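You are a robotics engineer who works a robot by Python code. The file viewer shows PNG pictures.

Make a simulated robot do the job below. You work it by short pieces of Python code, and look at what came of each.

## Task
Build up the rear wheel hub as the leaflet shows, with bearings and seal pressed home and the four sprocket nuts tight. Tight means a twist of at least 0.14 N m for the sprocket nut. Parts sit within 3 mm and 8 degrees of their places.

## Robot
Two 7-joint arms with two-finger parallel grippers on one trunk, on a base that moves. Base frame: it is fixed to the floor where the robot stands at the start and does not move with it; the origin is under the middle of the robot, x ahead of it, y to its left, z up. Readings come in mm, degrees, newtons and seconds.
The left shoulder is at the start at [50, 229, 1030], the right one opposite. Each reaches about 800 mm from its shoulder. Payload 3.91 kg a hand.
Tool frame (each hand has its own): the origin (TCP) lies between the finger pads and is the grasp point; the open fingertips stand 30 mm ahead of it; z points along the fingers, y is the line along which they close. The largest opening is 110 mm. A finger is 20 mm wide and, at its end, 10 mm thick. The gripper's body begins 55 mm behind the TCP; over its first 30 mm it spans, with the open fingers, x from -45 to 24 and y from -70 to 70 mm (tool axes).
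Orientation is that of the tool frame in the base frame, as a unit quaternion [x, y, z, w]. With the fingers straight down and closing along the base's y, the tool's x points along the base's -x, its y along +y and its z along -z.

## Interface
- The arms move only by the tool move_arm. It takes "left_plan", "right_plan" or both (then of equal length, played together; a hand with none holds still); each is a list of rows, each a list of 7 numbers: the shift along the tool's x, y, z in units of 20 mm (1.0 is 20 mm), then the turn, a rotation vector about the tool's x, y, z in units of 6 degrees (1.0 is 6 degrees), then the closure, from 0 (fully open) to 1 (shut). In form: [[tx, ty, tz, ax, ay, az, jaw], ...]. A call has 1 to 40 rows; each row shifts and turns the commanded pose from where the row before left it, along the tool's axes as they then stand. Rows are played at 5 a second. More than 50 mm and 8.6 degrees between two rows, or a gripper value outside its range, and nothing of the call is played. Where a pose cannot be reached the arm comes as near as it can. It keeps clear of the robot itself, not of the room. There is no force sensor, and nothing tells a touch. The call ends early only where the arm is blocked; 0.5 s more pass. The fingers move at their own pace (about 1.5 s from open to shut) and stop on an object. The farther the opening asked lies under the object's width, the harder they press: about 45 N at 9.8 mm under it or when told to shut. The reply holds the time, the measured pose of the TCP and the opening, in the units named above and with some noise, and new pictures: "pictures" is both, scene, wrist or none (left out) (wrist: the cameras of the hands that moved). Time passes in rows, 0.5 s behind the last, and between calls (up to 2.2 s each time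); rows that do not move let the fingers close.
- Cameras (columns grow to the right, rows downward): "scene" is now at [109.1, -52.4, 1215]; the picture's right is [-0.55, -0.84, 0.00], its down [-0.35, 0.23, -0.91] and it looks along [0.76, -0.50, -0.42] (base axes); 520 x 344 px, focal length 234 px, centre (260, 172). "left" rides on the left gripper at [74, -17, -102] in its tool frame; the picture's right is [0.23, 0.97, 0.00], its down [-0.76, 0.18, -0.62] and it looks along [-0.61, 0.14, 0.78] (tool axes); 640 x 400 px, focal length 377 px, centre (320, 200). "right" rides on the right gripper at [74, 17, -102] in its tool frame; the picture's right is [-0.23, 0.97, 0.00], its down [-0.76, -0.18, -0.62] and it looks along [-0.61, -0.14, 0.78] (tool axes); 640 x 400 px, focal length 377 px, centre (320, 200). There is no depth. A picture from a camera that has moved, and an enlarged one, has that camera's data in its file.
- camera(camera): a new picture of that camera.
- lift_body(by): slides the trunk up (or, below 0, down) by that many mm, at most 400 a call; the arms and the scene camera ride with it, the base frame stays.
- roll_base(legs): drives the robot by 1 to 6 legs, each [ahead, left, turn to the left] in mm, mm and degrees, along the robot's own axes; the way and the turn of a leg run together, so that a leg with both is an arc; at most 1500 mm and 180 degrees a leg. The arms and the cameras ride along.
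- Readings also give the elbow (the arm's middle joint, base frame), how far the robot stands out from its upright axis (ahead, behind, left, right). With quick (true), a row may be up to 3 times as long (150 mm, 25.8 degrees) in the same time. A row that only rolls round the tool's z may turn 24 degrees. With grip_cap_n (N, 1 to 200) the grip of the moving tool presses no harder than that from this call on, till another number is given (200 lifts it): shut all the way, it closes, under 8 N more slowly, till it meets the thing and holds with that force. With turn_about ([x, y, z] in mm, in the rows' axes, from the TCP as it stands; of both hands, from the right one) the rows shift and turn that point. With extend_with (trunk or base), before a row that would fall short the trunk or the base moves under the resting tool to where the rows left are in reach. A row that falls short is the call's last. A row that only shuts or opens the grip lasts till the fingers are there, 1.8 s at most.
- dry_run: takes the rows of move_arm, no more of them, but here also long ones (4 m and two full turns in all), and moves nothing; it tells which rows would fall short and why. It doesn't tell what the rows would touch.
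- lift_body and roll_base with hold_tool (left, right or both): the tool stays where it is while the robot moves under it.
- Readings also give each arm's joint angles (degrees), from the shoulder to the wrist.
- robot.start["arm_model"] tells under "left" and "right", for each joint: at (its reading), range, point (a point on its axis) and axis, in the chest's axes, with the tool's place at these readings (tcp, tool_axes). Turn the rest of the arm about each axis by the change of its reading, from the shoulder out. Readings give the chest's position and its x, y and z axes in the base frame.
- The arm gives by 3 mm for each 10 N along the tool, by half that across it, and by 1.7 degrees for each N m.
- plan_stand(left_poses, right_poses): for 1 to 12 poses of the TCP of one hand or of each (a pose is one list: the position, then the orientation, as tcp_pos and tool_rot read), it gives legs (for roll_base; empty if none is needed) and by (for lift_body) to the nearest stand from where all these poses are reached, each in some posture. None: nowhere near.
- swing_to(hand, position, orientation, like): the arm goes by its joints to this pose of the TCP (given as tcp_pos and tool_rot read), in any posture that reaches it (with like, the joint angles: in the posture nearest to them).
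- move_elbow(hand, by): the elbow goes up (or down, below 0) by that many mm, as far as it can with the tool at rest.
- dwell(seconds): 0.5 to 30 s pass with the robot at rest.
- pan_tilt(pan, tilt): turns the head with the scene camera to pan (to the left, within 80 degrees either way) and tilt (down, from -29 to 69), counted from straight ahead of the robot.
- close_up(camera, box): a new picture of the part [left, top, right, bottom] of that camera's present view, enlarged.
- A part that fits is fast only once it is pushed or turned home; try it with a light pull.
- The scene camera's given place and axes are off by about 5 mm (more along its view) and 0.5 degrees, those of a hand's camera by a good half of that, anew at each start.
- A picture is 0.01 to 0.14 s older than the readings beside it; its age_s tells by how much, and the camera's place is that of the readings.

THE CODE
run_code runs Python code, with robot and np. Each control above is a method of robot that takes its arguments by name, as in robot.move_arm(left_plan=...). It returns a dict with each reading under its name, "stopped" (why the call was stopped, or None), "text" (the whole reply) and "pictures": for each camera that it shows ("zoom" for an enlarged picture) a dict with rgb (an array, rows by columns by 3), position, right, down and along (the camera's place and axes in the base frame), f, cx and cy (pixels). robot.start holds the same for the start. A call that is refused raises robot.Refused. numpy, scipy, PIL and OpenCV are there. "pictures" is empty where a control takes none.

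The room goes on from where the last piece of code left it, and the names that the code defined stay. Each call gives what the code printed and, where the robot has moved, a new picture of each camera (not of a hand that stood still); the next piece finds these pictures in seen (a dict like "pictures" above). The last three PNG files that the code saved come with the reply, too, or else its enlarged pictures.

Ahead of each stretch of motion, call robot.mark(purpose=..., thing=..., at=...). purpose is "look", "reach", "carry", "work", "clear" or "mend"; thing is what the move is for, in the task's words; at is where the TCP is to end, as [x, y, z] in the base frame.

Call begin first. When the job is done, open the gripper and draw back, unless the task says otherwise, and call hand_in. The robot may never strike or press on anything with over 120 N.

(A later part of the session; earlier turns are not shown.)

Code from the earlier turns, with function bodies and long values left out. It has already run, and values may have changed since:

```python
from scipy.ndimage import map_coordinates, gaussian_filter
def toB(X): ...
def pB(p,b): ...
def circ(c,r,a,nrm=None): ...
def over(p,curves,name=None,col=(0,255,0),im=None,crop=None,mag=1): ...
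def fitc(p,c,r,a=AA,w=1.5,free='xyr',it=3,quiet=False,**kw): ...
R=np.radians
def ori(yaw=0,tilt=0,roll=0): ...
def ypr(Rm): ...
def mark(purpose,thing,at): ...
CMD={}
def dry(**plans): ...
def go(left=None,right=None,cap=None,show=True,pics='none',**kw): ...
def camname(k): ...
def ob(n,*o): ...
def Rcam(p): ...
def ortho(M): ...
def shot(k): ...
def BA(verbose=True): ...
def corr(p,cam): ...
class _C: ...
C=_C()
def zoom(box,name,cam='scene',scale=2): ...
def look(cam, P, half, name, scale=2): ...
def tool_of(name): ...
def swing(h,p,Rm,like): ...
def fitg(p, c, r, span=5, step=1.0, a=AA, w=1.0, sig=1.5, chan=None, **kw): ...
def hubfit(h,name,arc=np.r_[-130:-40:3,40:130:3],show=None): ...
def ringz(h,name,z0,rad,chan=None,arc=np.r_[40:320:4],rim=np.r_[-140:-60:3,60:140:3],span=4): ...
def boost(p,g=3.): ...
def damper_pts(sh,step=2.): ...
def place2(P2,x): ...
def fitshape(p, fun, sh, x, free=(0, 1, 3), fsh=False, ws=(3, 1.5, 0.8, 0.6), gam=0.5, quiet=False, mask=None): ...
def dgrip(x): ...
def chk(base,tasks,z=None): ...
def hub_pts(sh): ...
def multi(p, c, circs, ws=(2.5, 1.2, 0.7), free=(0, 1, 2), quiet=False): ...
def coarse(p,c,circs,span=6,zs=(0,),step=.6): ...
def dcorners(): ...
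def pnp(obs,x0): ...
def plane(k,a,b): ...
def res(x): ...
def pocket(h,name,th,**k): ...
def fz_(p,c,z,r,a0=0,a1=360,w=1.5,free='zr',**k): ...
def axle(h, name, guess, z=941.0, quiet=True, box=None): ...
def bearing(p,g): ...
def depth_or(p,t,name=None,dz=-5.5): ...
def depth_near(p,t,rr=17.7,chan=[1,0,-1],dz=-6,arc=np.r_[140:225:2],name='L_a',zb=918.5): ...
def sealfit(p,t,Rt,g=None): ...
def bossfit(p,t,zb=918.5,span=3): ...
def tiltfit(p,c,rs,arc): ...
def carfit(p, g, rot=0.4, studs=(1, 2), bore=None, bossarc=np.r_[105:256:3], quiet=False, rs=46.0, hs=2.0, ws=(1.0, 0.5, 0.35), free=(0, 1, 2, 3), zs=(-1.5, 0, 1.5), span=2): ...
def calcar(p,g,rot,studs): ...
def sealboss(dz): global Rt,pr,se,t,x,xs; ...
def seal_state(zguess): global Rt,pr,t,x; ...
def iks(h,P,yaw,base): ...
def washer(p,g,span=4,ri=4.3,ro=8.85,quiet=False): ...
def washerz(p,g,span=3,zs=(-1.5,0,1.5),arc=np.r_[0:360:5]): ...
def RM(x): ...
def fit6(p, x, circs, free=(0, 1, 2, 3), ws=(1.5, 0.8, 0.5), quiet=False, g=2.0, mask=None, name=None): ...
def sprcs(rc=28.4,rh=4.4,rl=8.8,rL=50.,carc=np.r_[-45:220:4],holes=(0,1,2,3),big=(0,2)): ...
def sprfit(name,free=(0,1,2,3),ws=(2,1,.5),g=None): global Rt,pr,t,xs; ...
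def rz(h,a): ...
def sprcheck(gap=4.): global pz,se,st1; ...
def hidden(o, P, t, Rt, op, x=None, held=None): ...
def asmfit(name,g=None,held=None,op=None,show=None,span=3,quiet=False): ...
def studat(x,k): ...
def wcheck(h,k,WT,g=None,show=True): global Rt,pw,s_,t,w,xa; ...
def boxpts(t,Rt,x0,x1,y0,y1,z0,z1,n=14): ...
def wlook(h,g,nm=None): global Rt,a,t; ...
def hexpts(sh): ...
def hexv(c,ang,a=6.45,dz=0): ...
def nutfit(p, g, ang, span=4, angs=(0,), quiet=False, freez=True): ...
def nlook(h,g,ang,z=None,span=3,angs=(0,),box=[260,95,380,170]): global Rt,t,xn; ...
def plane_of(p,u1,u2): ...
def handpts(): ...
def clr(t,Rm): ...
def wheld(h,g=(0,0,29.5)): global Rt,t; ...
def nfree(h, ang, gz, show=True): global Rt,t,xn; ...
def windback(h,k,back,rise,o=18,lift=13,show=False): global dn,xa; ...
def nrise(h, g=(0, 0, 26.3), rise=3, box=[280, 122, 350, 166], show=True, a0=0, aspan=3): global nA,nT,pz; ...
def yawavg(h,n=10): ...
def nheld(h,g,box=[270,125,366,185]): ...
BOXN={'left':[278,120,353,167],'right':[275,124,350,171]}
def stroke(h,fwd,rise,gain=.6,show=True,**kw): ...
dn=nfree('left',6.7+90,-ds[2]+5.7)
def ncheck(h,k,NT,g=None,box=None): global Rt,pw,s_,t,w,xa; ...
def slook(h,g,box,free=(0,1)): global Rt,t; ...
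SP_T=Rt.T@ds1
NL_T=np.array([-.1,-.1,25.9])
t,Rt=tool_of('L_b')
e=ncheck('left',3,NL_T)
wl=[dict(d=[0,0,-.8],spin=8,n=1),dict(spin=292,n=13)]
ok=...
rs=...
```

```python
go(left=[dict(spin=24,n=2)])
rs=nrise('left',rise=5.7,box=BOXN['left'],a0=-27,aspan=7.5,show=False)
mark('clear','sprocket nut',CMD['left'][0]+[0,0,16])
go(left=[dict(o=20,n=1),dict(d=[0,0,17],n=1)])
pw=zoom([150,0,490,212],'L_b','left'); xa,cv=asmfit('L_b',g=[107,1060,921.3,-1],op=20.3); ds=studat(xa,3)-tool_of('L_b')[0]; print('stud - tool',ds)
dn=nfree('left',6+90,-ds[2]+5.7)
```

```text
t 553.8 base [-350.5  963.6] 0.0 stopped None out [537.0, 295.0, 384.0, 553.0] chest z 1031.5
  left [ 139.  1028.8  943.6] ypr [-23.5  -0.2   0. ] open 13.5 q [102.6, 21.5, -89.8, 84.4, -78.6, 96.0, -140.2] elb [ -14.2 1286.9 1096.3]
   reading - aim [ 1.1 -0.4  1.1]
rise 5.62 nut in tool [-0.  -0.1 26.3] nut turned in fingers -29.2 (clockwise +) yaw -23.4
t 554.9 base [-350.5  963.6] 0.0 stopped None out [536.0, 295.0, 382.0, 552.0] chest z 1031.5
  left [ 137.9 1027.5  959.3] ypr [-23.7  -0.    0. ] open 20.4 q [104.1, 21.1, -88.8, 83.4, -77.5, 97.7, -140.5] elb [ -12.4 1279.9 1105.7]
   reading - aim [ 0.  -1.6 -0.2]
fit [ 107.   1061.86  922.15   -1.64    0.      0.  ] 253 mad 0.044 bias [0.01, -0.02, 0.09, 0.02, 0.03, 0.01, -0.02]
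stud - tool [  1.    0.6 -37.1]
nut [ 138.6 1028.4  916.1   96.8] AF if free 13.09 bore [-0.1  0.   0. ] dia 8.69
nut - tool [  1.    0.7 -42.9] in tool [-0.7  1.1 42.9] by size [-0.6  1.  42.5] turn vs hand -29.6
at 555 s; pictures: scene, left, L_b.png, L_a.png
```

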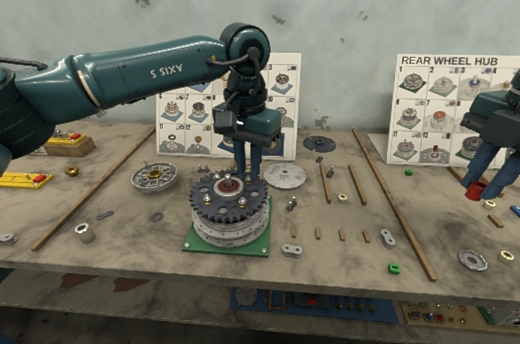

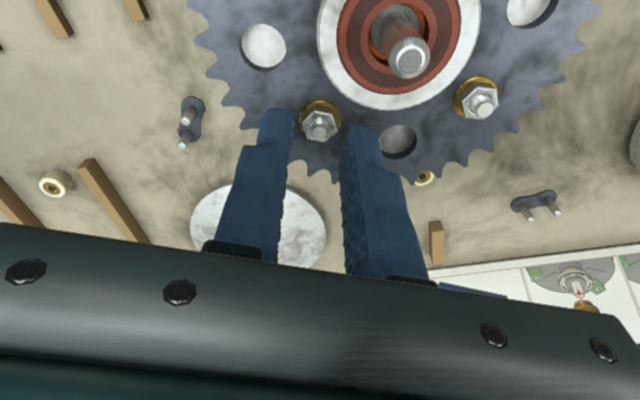

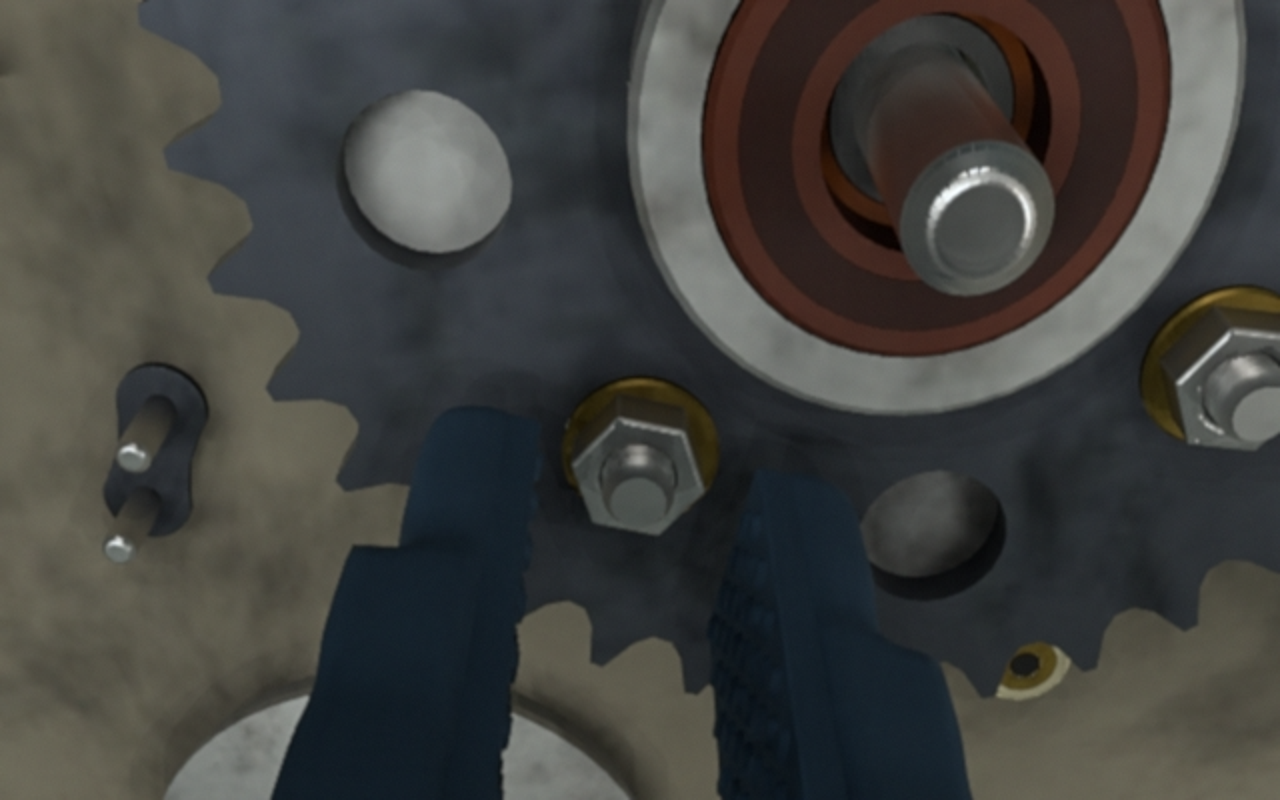

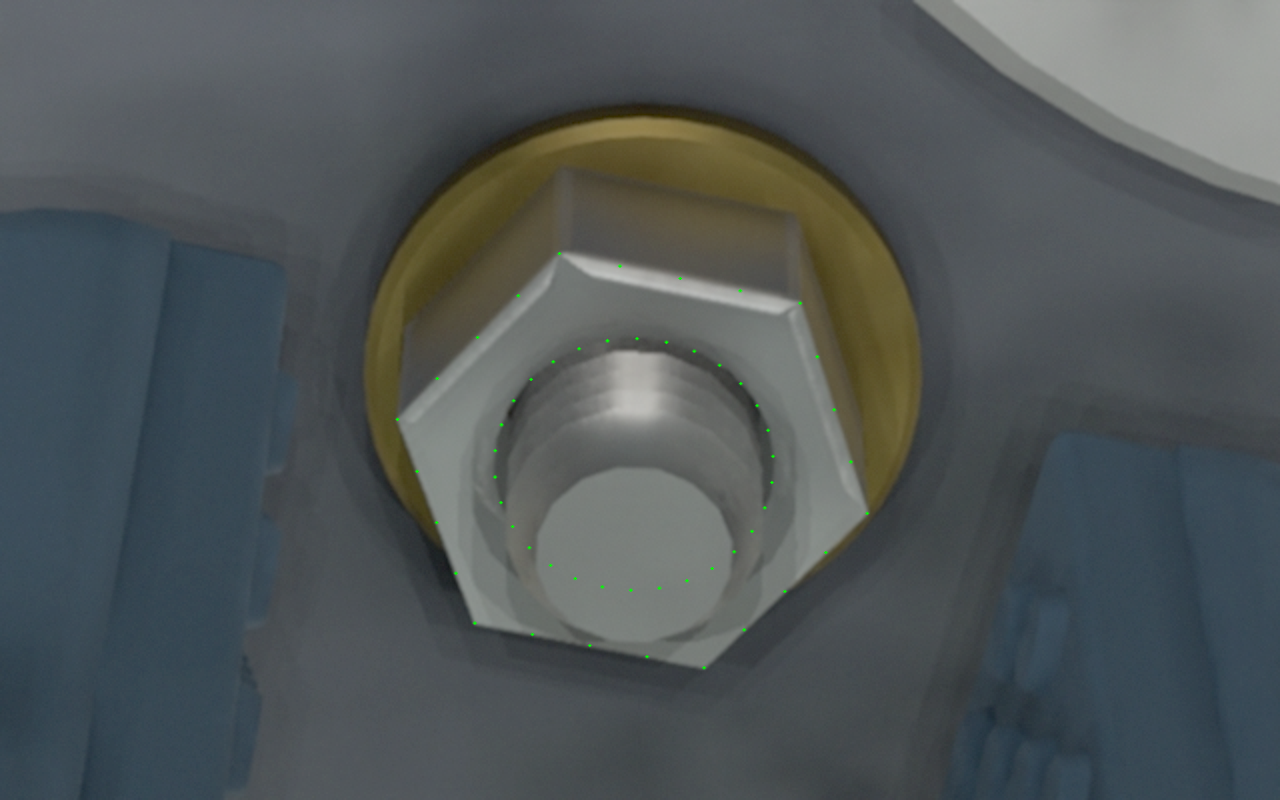

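```python
ax=np.array([108.0,1060.5]); tg=ax-(ori(112)@SP_T)[:2]
wl=[dict(d=[0,0,25],n=1),dict(p=[120,1070,1008],R=ori(-18),n=2,o=45),dict(p=[10,1310,1010],R=ori(12),n=7)]
wr=[dict(n=3),dict(p=[tg[0],tg[1]-10,1006],R=ori(112),n=9),dict(p=[tg[0],tg[1],1000],n=2),dict(n=1)]
dry(left=wl,right=wr)
mark('carry','spacer',[tg[0],tg[1],957])
go(left=wl,right=wr)
def scheck(show=True):
    global pw,xa,t,Rt,spT
    pw=zoom([150,0,490,212],'R_b','right'); t,Rt=tool_of('R_b')
    xa,cv=asmfit('R_b',g=xa[:4],held=(SP_T,10,24),op=19.6,show='R_b')
    ds,ds1=slook('right',SP_T,[255,95,385,186]); t,Rt=tool_of('R_b'); spT=t+ds
    print('seal centre - spacer top',(xa[:3]-spT).round(2),ypr(Rt)); return xa[:3]-spT
e=scheck()
```

```text
15 rows: every row is in reach
t 558.3 base [-350.5  963.6] 0.0 stopped None out [520.0, 295.0, 582.0, 295.0] chest z 1030.9
  left [  13.8 1308.1 1012.3] ypr [12. -0.  0.] open 44.7 q [113.9, 72.8, -84.8, 111.6, -72.1, 113.0, -125.4] elb [-200.2 1480.7 1078.5]
  right [ 108.7 1062.3  999.8] ypr [112.1  -0.1  -0.2] open 19.1 q [114.4, -7.6, -95.3, 59.9, -65.0, 94.8, 135.6] elb [ -22.1  794.  1156.4]
   reading - aim [ 3.8 -1.9  2.3]
   reading - aim [ 0.6  2.5 -0.2]
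fit [ 106.7  1060.04  921.03   -1.52    0.      0.  ] 376 mad 0.056 bias [-0.01, -0.02, 0.1, 0.12, 0.02, 0.0, -0.12, -0.01]
free depth [-0.7 -0.2 19.2] fixed [-0.6 -0.2 19.1] bench [  0.    0.6 -19.1]
seal centre - spacer top [ -1.4  -1.6 -59.5] [112.2  -0.1  -0.3]
at 558 s; pictures: scene, right, left, R_b.png, R_a.png
```

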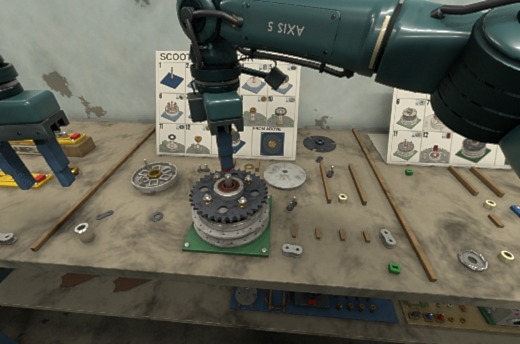

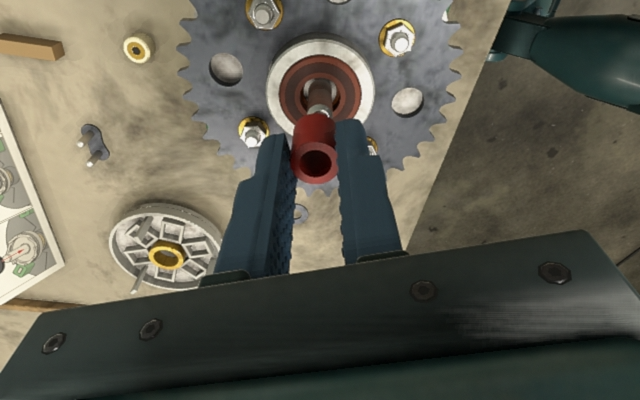

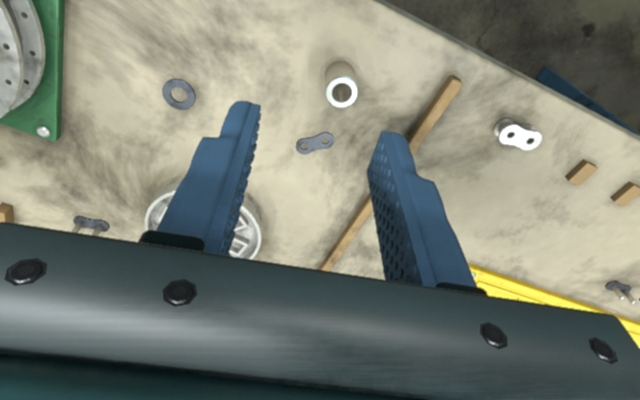

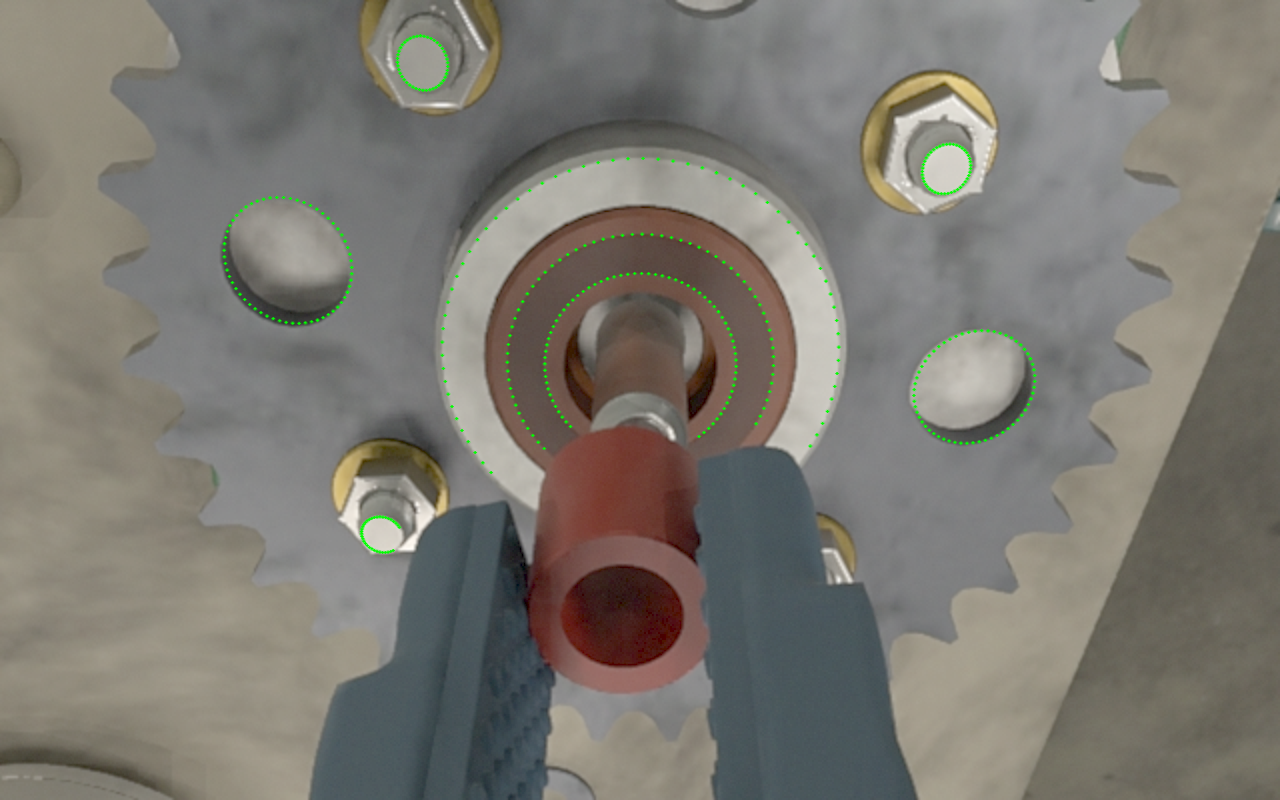

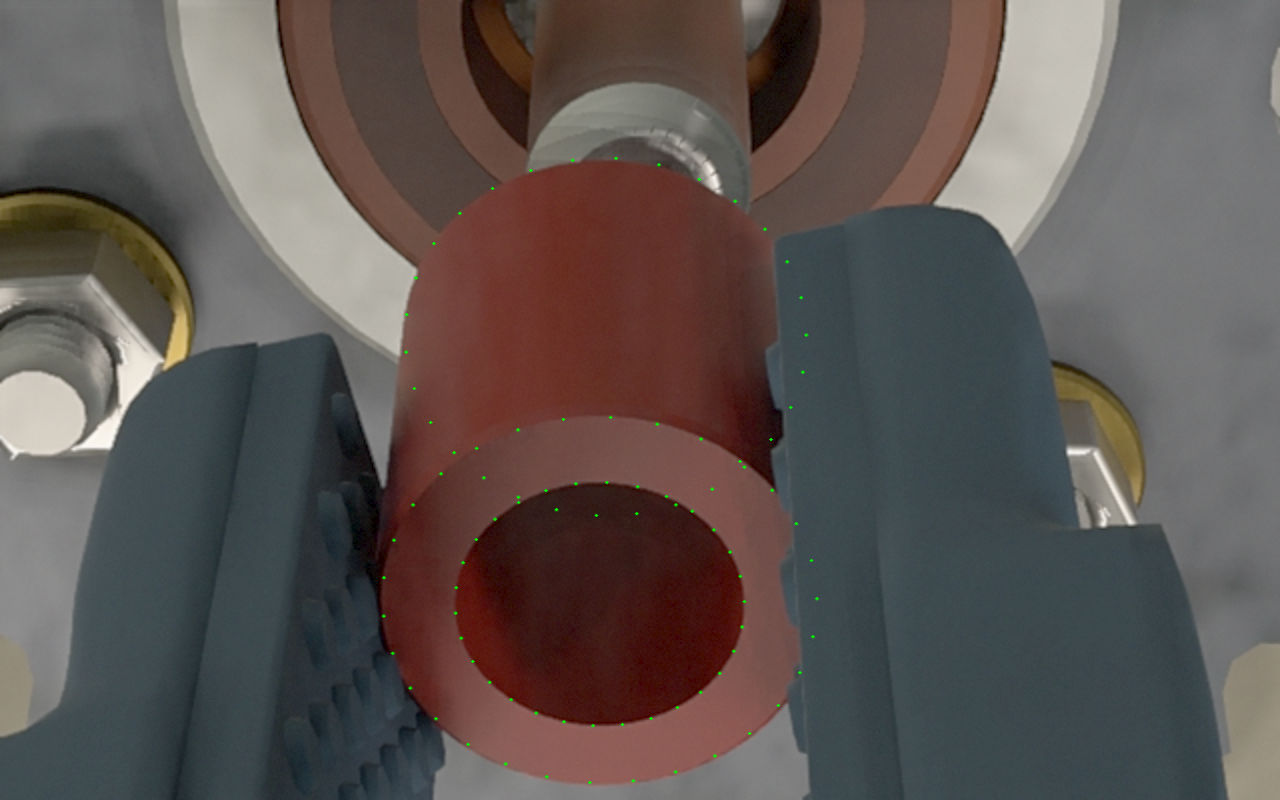

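```python
p=C['R_a']; o=toB(p['position']); az=np.degrees(np.arctan2(xa[1]-o[1],xa[0]-o[0]))
c_,_=fitc(p,xa[:3]+[0,0,21.2],6,a=R(az+np.r_[95:266:4]),free='xy',w=.6); print('axle - seal',c_-xa[:3])
go(right=[dict(d=[-1.2,-1.4,-9.5],n=2),dict(n=1)])
e=scheck()
```

```text
circle [ 106.79 1060.05  942.23] dia 12.00 n 33 mad 0.01
axle - seal [ 0.1  0.  21.2]
t 559.0 base [-350.5  963.6] 0.0 stopped None out [517.0, 295.0, 582.0, 295.0] chest z 1030.9
  right [ 105.5 1060.9  990.3] ypr [112.1  -0.1  -0.2] open 19.1 q [113.8, -6.8, -95.7, 62.3, -65.4, 93.6, 136.7] elb [ -19.7  788.2 1152.1]
   reading - aim [-1.4  2.4 -0.2]
fit [ 105.64 1059.55  920.49   -1.54    0.      0.  ] 391 mad 0.059 bias [-0.01, -0.02, 0.08, 0.09, 0.02, 0.01, -0.07, -0.02, -0.02]
free depth [-0.7 -0.2 19.3] fixed [-0.6 -0.2 19.1] bench [  0.    0.6 -19.1]
seal centre - spacer top [  0.8  -0.2 -50.4] [112.2  -0.1  -0.3]
at 559 s; pictures: scene, right, R_b.png, R_a.png
```

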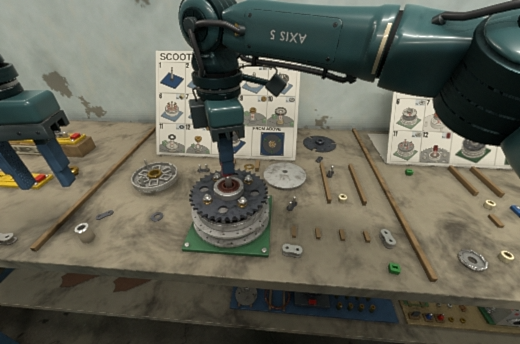

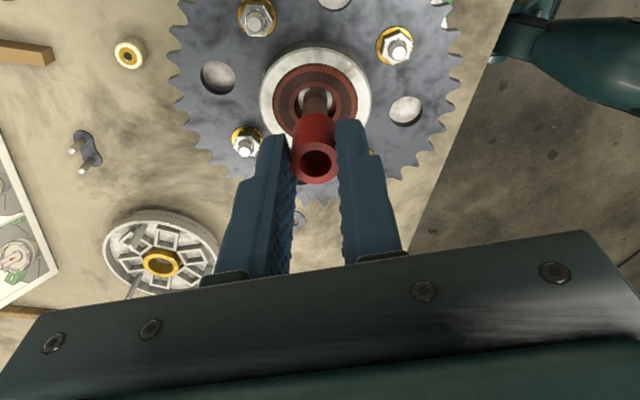

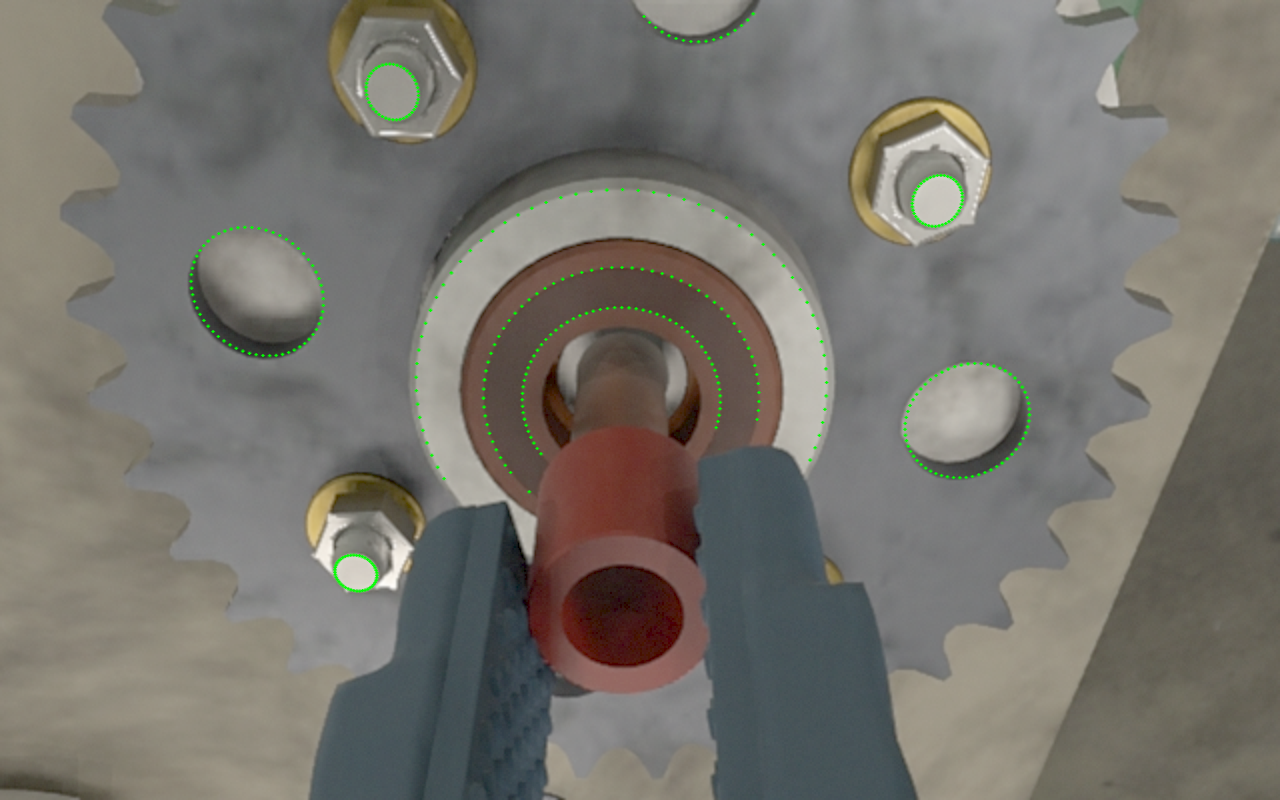

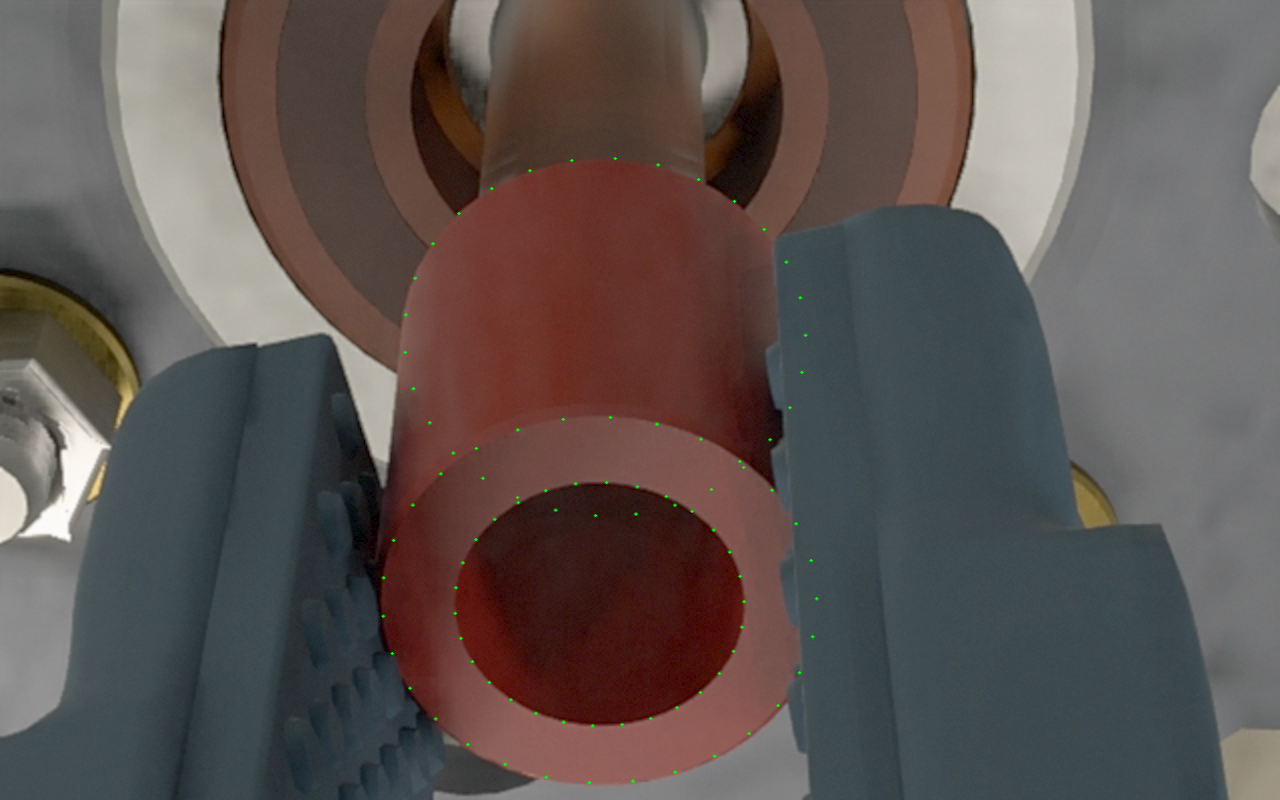

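```python
go(right=[dict(d=[.6,-.15,-2],n=1),dict(d=[0,0,-6],n=2),dict(d=[0,0,-16],n=3)])
e=scheck()
```

```text
t 560.7 base [-350.5  963.6] 0.0 stopped None out [519.0, 295.0, 582.0, 295.0] chest z 1030.9
  right [ 108.7 1060.2  967.4] ypr [112.1  -0.1  -0.2] open 19.1 q [111.7, -6.2, -97.1, 64.4, -66.7, 91.0, 137.5] elb [ -15.4  787.  1143. ]
   reading - aim [1.2 1.9 0.9]
fit [ 107.35 1060.76  919.88   -1.59    0.      0.  ] 304 mad 0.065 bias [-0.03, -0.03, 0.08, 0.02, -0.01, -0.07, -0.17, 0.02, -0.01]
free depth [-0.7 -0.2 19.2] fixed [-0.6 -0.2 19.1] bench [  0.    0.7 -19.1]
seal centre - spacer top [ -0.1   0.2 -25.6] [112.2  -0.1  -0.4]
at 561 s; pictures: scene, right, R_b.png, R_a.png
```

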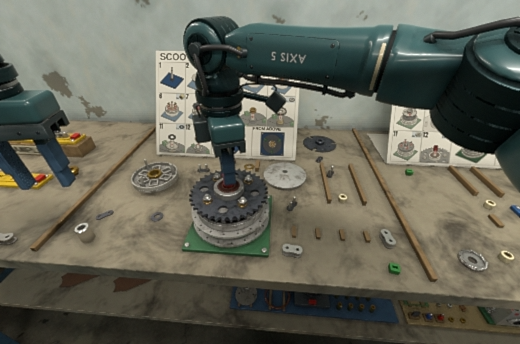

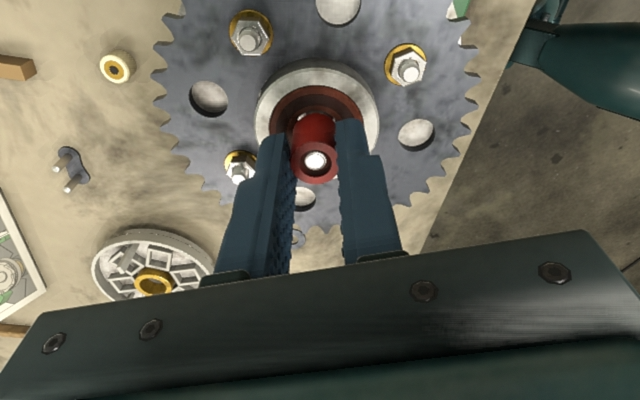

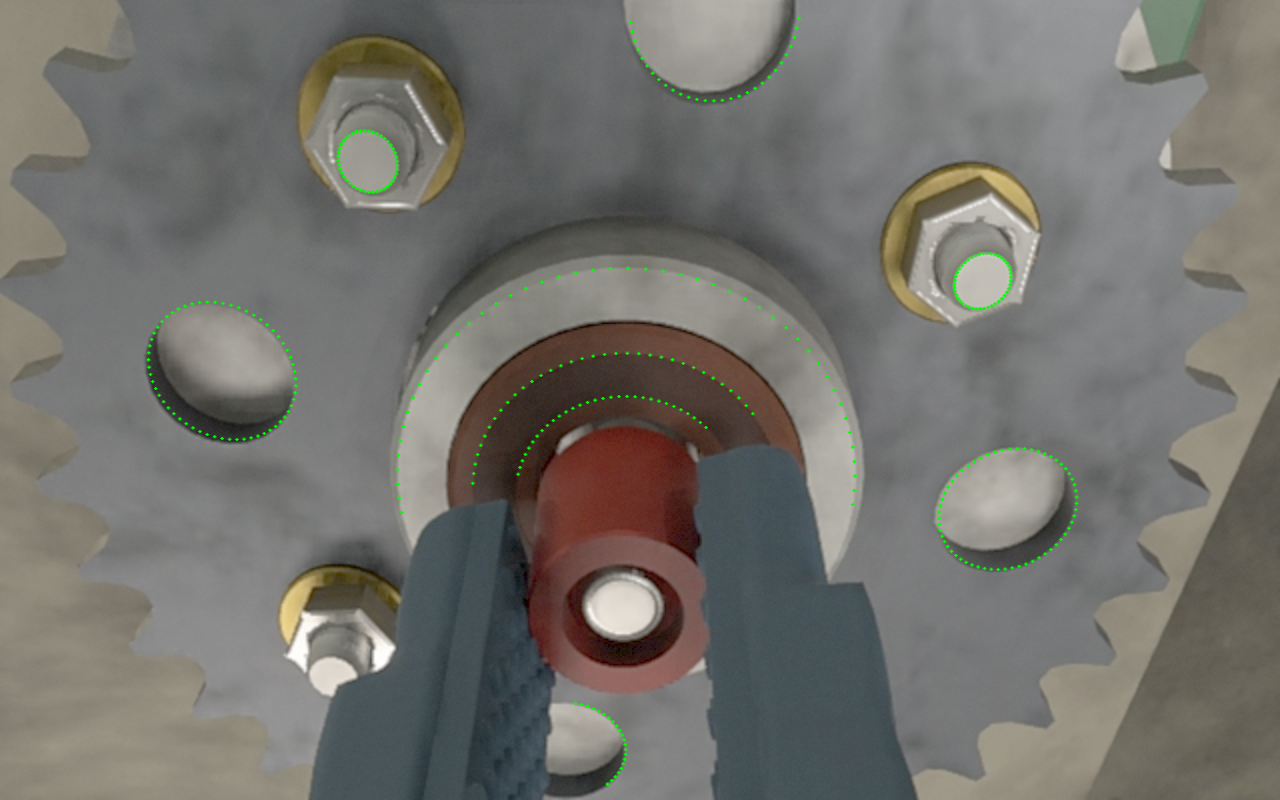

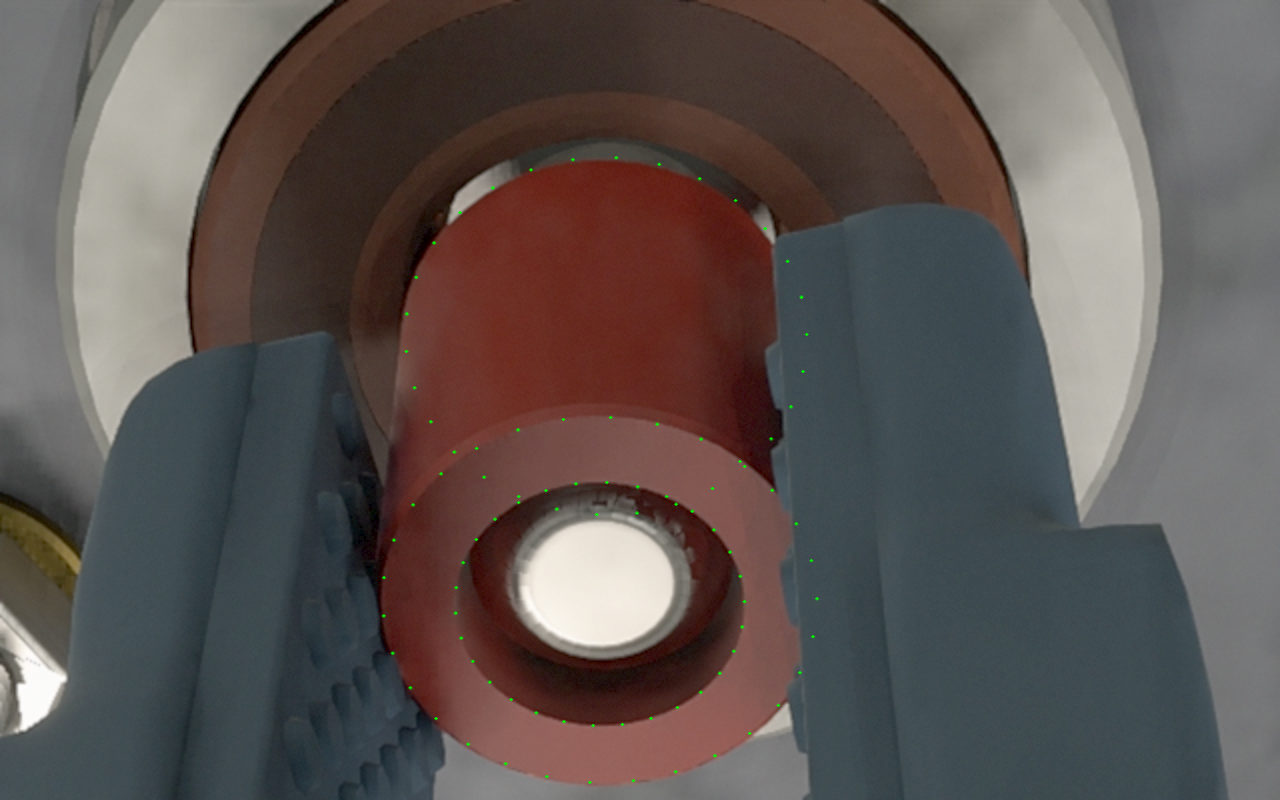

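```python
go(right=[dict(d=[0,.1,-11.5],n=4),dict(n=1)])
e=scheck()
```

```text
t 562.0 base [-350.5  963.6] 0.0 stopped None out [518.0, 295.0, 583.0, 295.0] chest z 1032.3
  right [ 106.5 1058.5  955.5] ypr [112.2   0.1  -0.2] open 19.1 q [110.8, -5.8, -97.7, 65.6, -67.3, 89.7, 138.1] elb [ -13.   780.2 1139.3]
   reading - aim [-1.   0.1  0.5]
fit [ 106.55 1060.18  921.69   -1.56    0.      0.  ] 276 mad 0.062 bias [-0.03, -0.0, 0.04, 0.02, 0.0, 0.02, -0.05, -0.02, 0.04]
free depth [-2.8  1.  16.4] fixed [-4.6  0.7 19.1] bench [ -2.2   4.1 -19.1]
seal centre - spacer top [  2.4  -3.3 -14.6] [112.2   0.   -0.5]
at 562 s; pictures: scene, right, R_b.png, R_a.png
```

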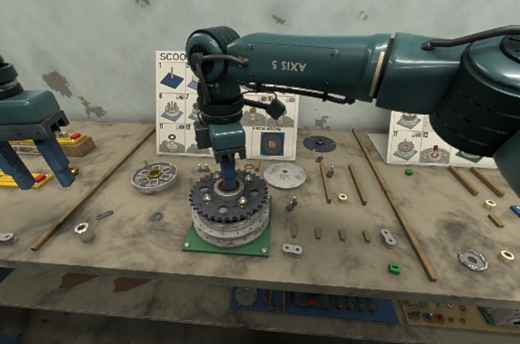

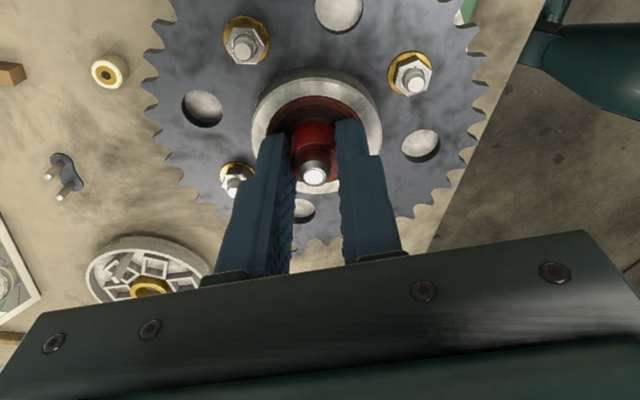

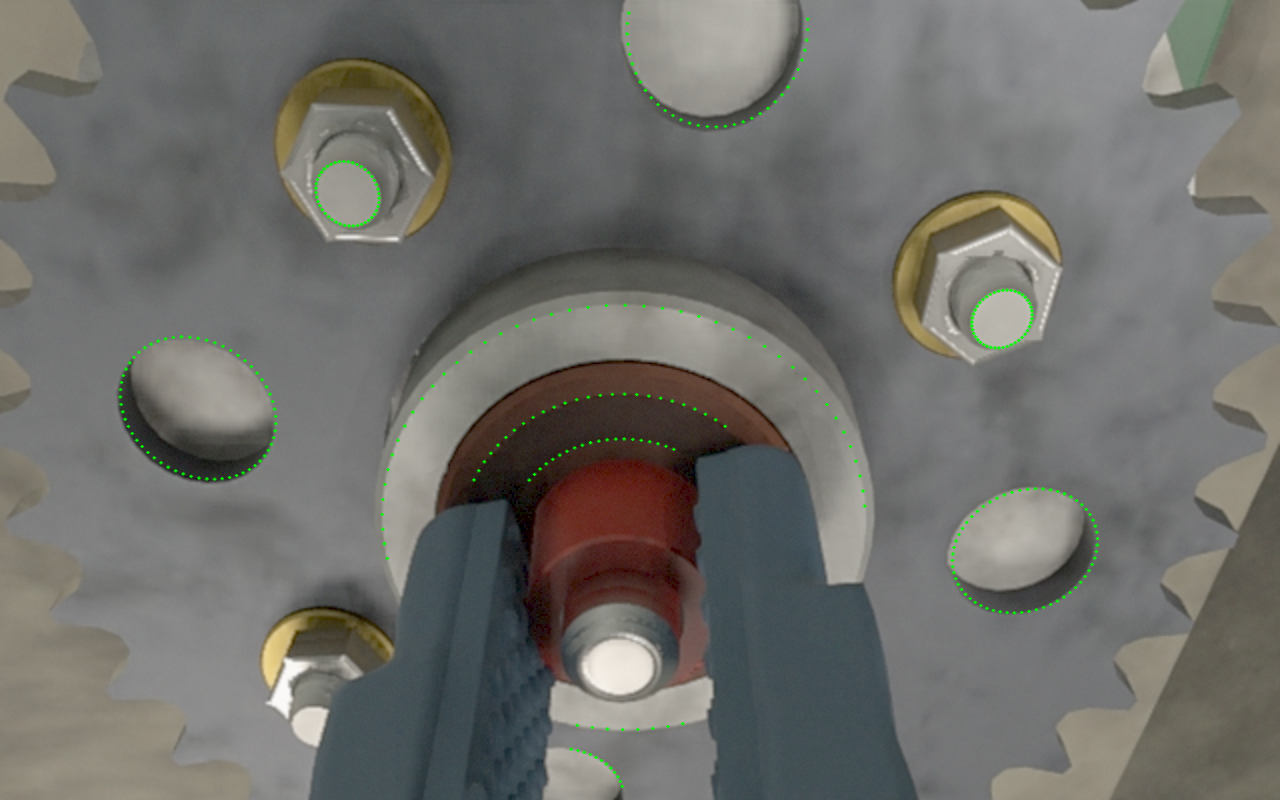

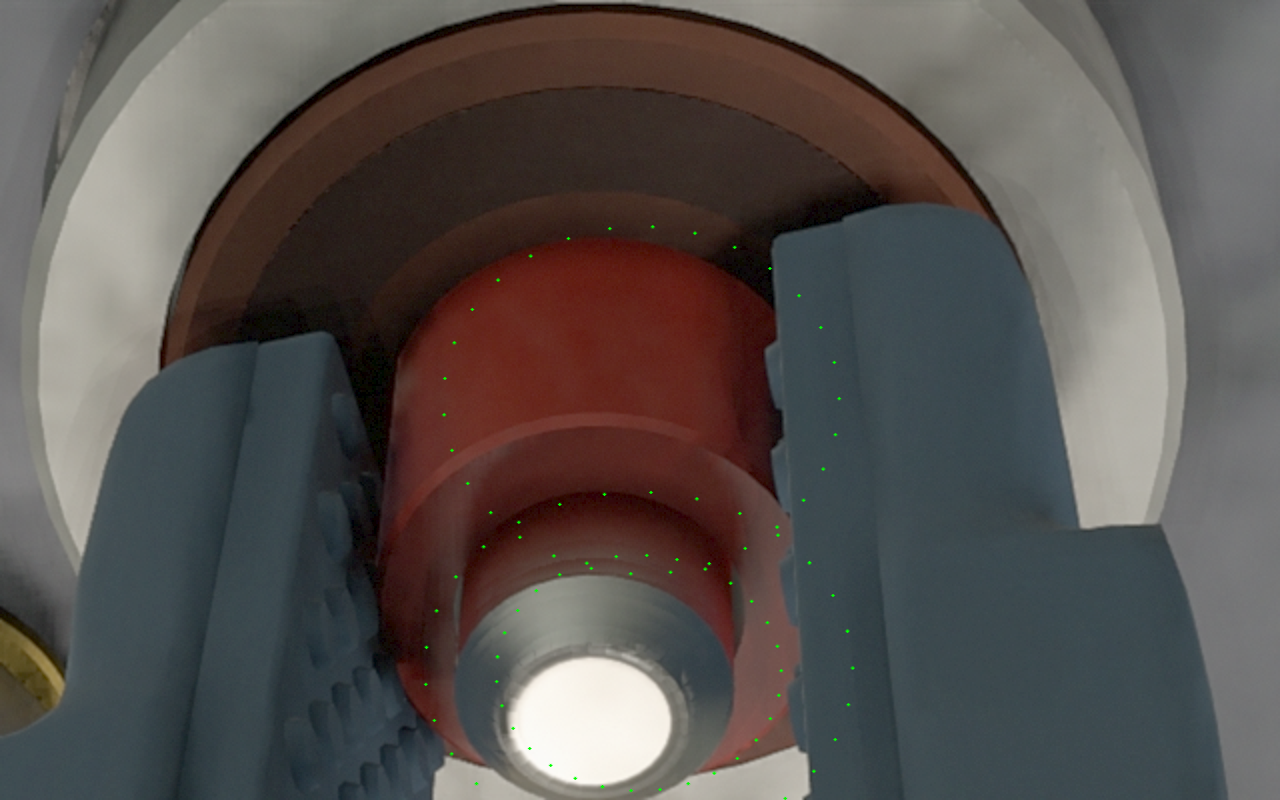

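```python
def sheight():
    pw=zoom([150,0,490,212],'R_b','right'); t,Rt=tool_of('R_b'); x,cv=asmfit('R_b',g=xa[:4],held=(SP_T,10,24),op=19.6)
    p=zoom([265,110,371,176],'R_a','right'); o=toB(p['position']); az=np.degrees(np.arctan2(x[1]-o[1],x[0]-o[0]))
    img=255*(np.asarray(p['rgb'])/255.)**.6; sm=[gaussian_filter(img[...,i],1.5) for i in range(3)]; A=R(az+np.r_[130:231:4]); zs=np.arange(12,19,.05); sc=[]
    for z in zs:
        s=0
        for r in (6.4,9.65):
            u1=pB(p,circ(x[:3]+[0,0,z],r-.1,A)); u2=pB(p,circ(x[:3]+[0,0,z],r+.1,A))
            s+=np.sqrt(np.sqrt(sum((map_coordinates(q,[u1[:,1],u1[:,0]],order=1,mode='nearest')-map_coordinates(q,[u2[:,1],u2[:,0]],order=1,mode='nearest'))**2 for q in sm))).mean()
        sc.append(s)
    z=zs[np.argmax(sc)]; print('spacer top over seal %.2f'%z,'seal - tool %.2f'%(x[2]-t[2]))
    q=dict(p); q['rgb']=img; over(q,[circ(x[:3]+[0,0,z],r,A) for r in (6.4,9.65)],'R_a')
    import os; os.remove('R_b.png')
sheight()
mark('work','spacer',CMD['right'][0]+[0,0,-2])
go(right=[dict(d=[0,0,-2],n=2),dict(n=1)])
sheight()
```

```text
fit [ 106.54 1060.19  921.67   -1.57    0.      0.  ] 272 mad 0.063 bias [-0.02, -0.03, 0.05, 0.02, -0.01, 0.02, -0.05, -0.02, 0.02]
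spacer top over seal 15.20 seal - tool -33.74
t 562.7 base [-350.5  963.6] 0.0 stopped None out [518.0, 295.0, 583.0, 295.0] chest z 1032.4
  right [ 106.5 1058.5  955.5] ypr [112.2   0.2  -0.3] open 19.0 q [110.7, -5.8, -97.7, 65.7, -67.3, 89.6, 138.0] elb [ -13.   780.2 1139.3]
   reading - aim [-1.   0.1  2.5]
fit [ 106.55 1060.22  921.67   -1.54    0.      0.  ] 290 mad 0.066 bias [-0.02, -0.0, 0.05, 0.01, -0.01, -0.09, -0.04, 0.02, -0.03]
spacer top over seal 15.05 seal - tool -33.73
at 563 s; pictures: scene, R_a.png
```

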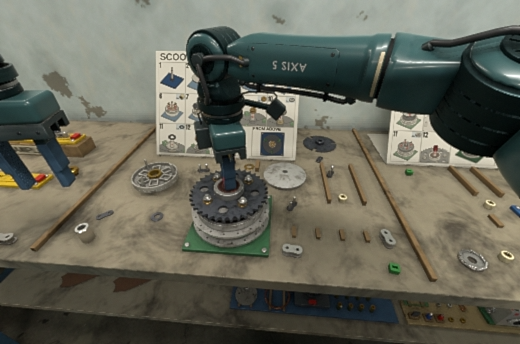

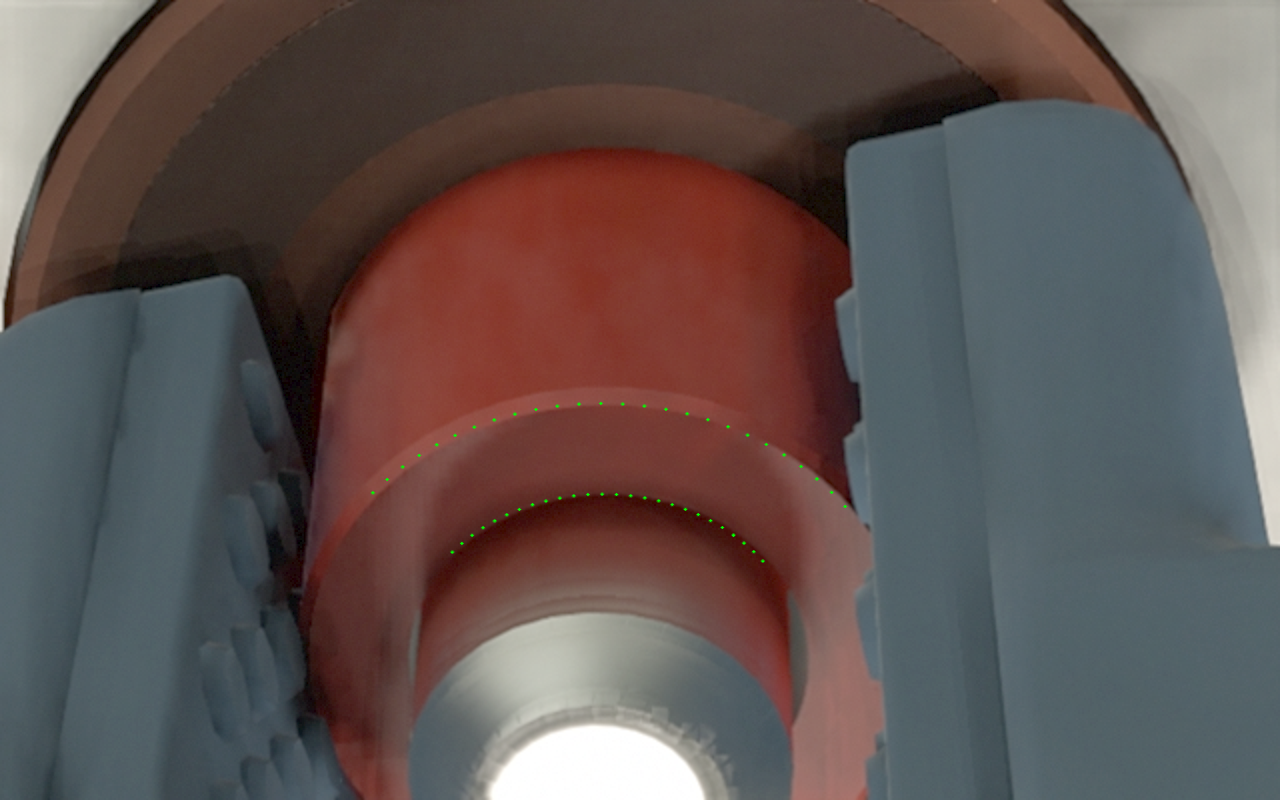

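```python
mark('clear','spacer',CMD['right'][0]+[0,0,60])
go(right=[dict(d=[0,0,2.5],n=1),dict(o=36,n=1),dict(d=[0,0,22],n=1),dict(d=[0,0,35],n=1,o=45)])
pw=zoom([170,0,470,188],'R_b','right'); xa,cv=asmfit('R_b',g=xa[:4],op=45.3)
for k in range(4):
    s=studat(xa,k)
    try: print(k,nutfit(pw,s-[0,0,5.65],0,span=.6,angs=range(0,60,4),quiet=True).round(1),s.round(1))
    except Exception as e: print(k,e)
look('scene',[108,1060,895],95,'S_a')
```

```text
t 564.4 base [-350.5  963.6] 0.0 stopped None out [516.0, 295.0, 582.0, 295.0] chest z 1032.4
  right [ 104.  1057.5 1012.8] ypr [112.1  -0.1  -0.1] open 44.8 q [115.6, -7.0, -94.4, 60.5, -64.2, 95.9, 135.9] elb [ -22.8  788.2 1164.6]
   reading - aim [-3.5 -0.9  0.3]
fit [ 106.04 1060.94  922.32   -1.57    0.      0.  ] 508 mad 0.059 bias [-0.0, -0.02, 0.09, 0.08, 0.03, 0.02, 0.0, -0.04, 0.06, -0.05]
0 [ 139.3 1092.3  916.4   43.2] [ 139.5 1092.6  922. ]
1 [  74.3 1094.2  916.4   37.1] [  74.4 1094.3  922. ]
2 [  72.6 1029.6  916.4    2.2] [  72.6 1029.3  922. ]
3 [ 137.6 1027.4  916.4   36.4] [ 137.7 1027.5  922. ]
at 564 s; pictures: scene, right, R_b.png, S_a.png
```

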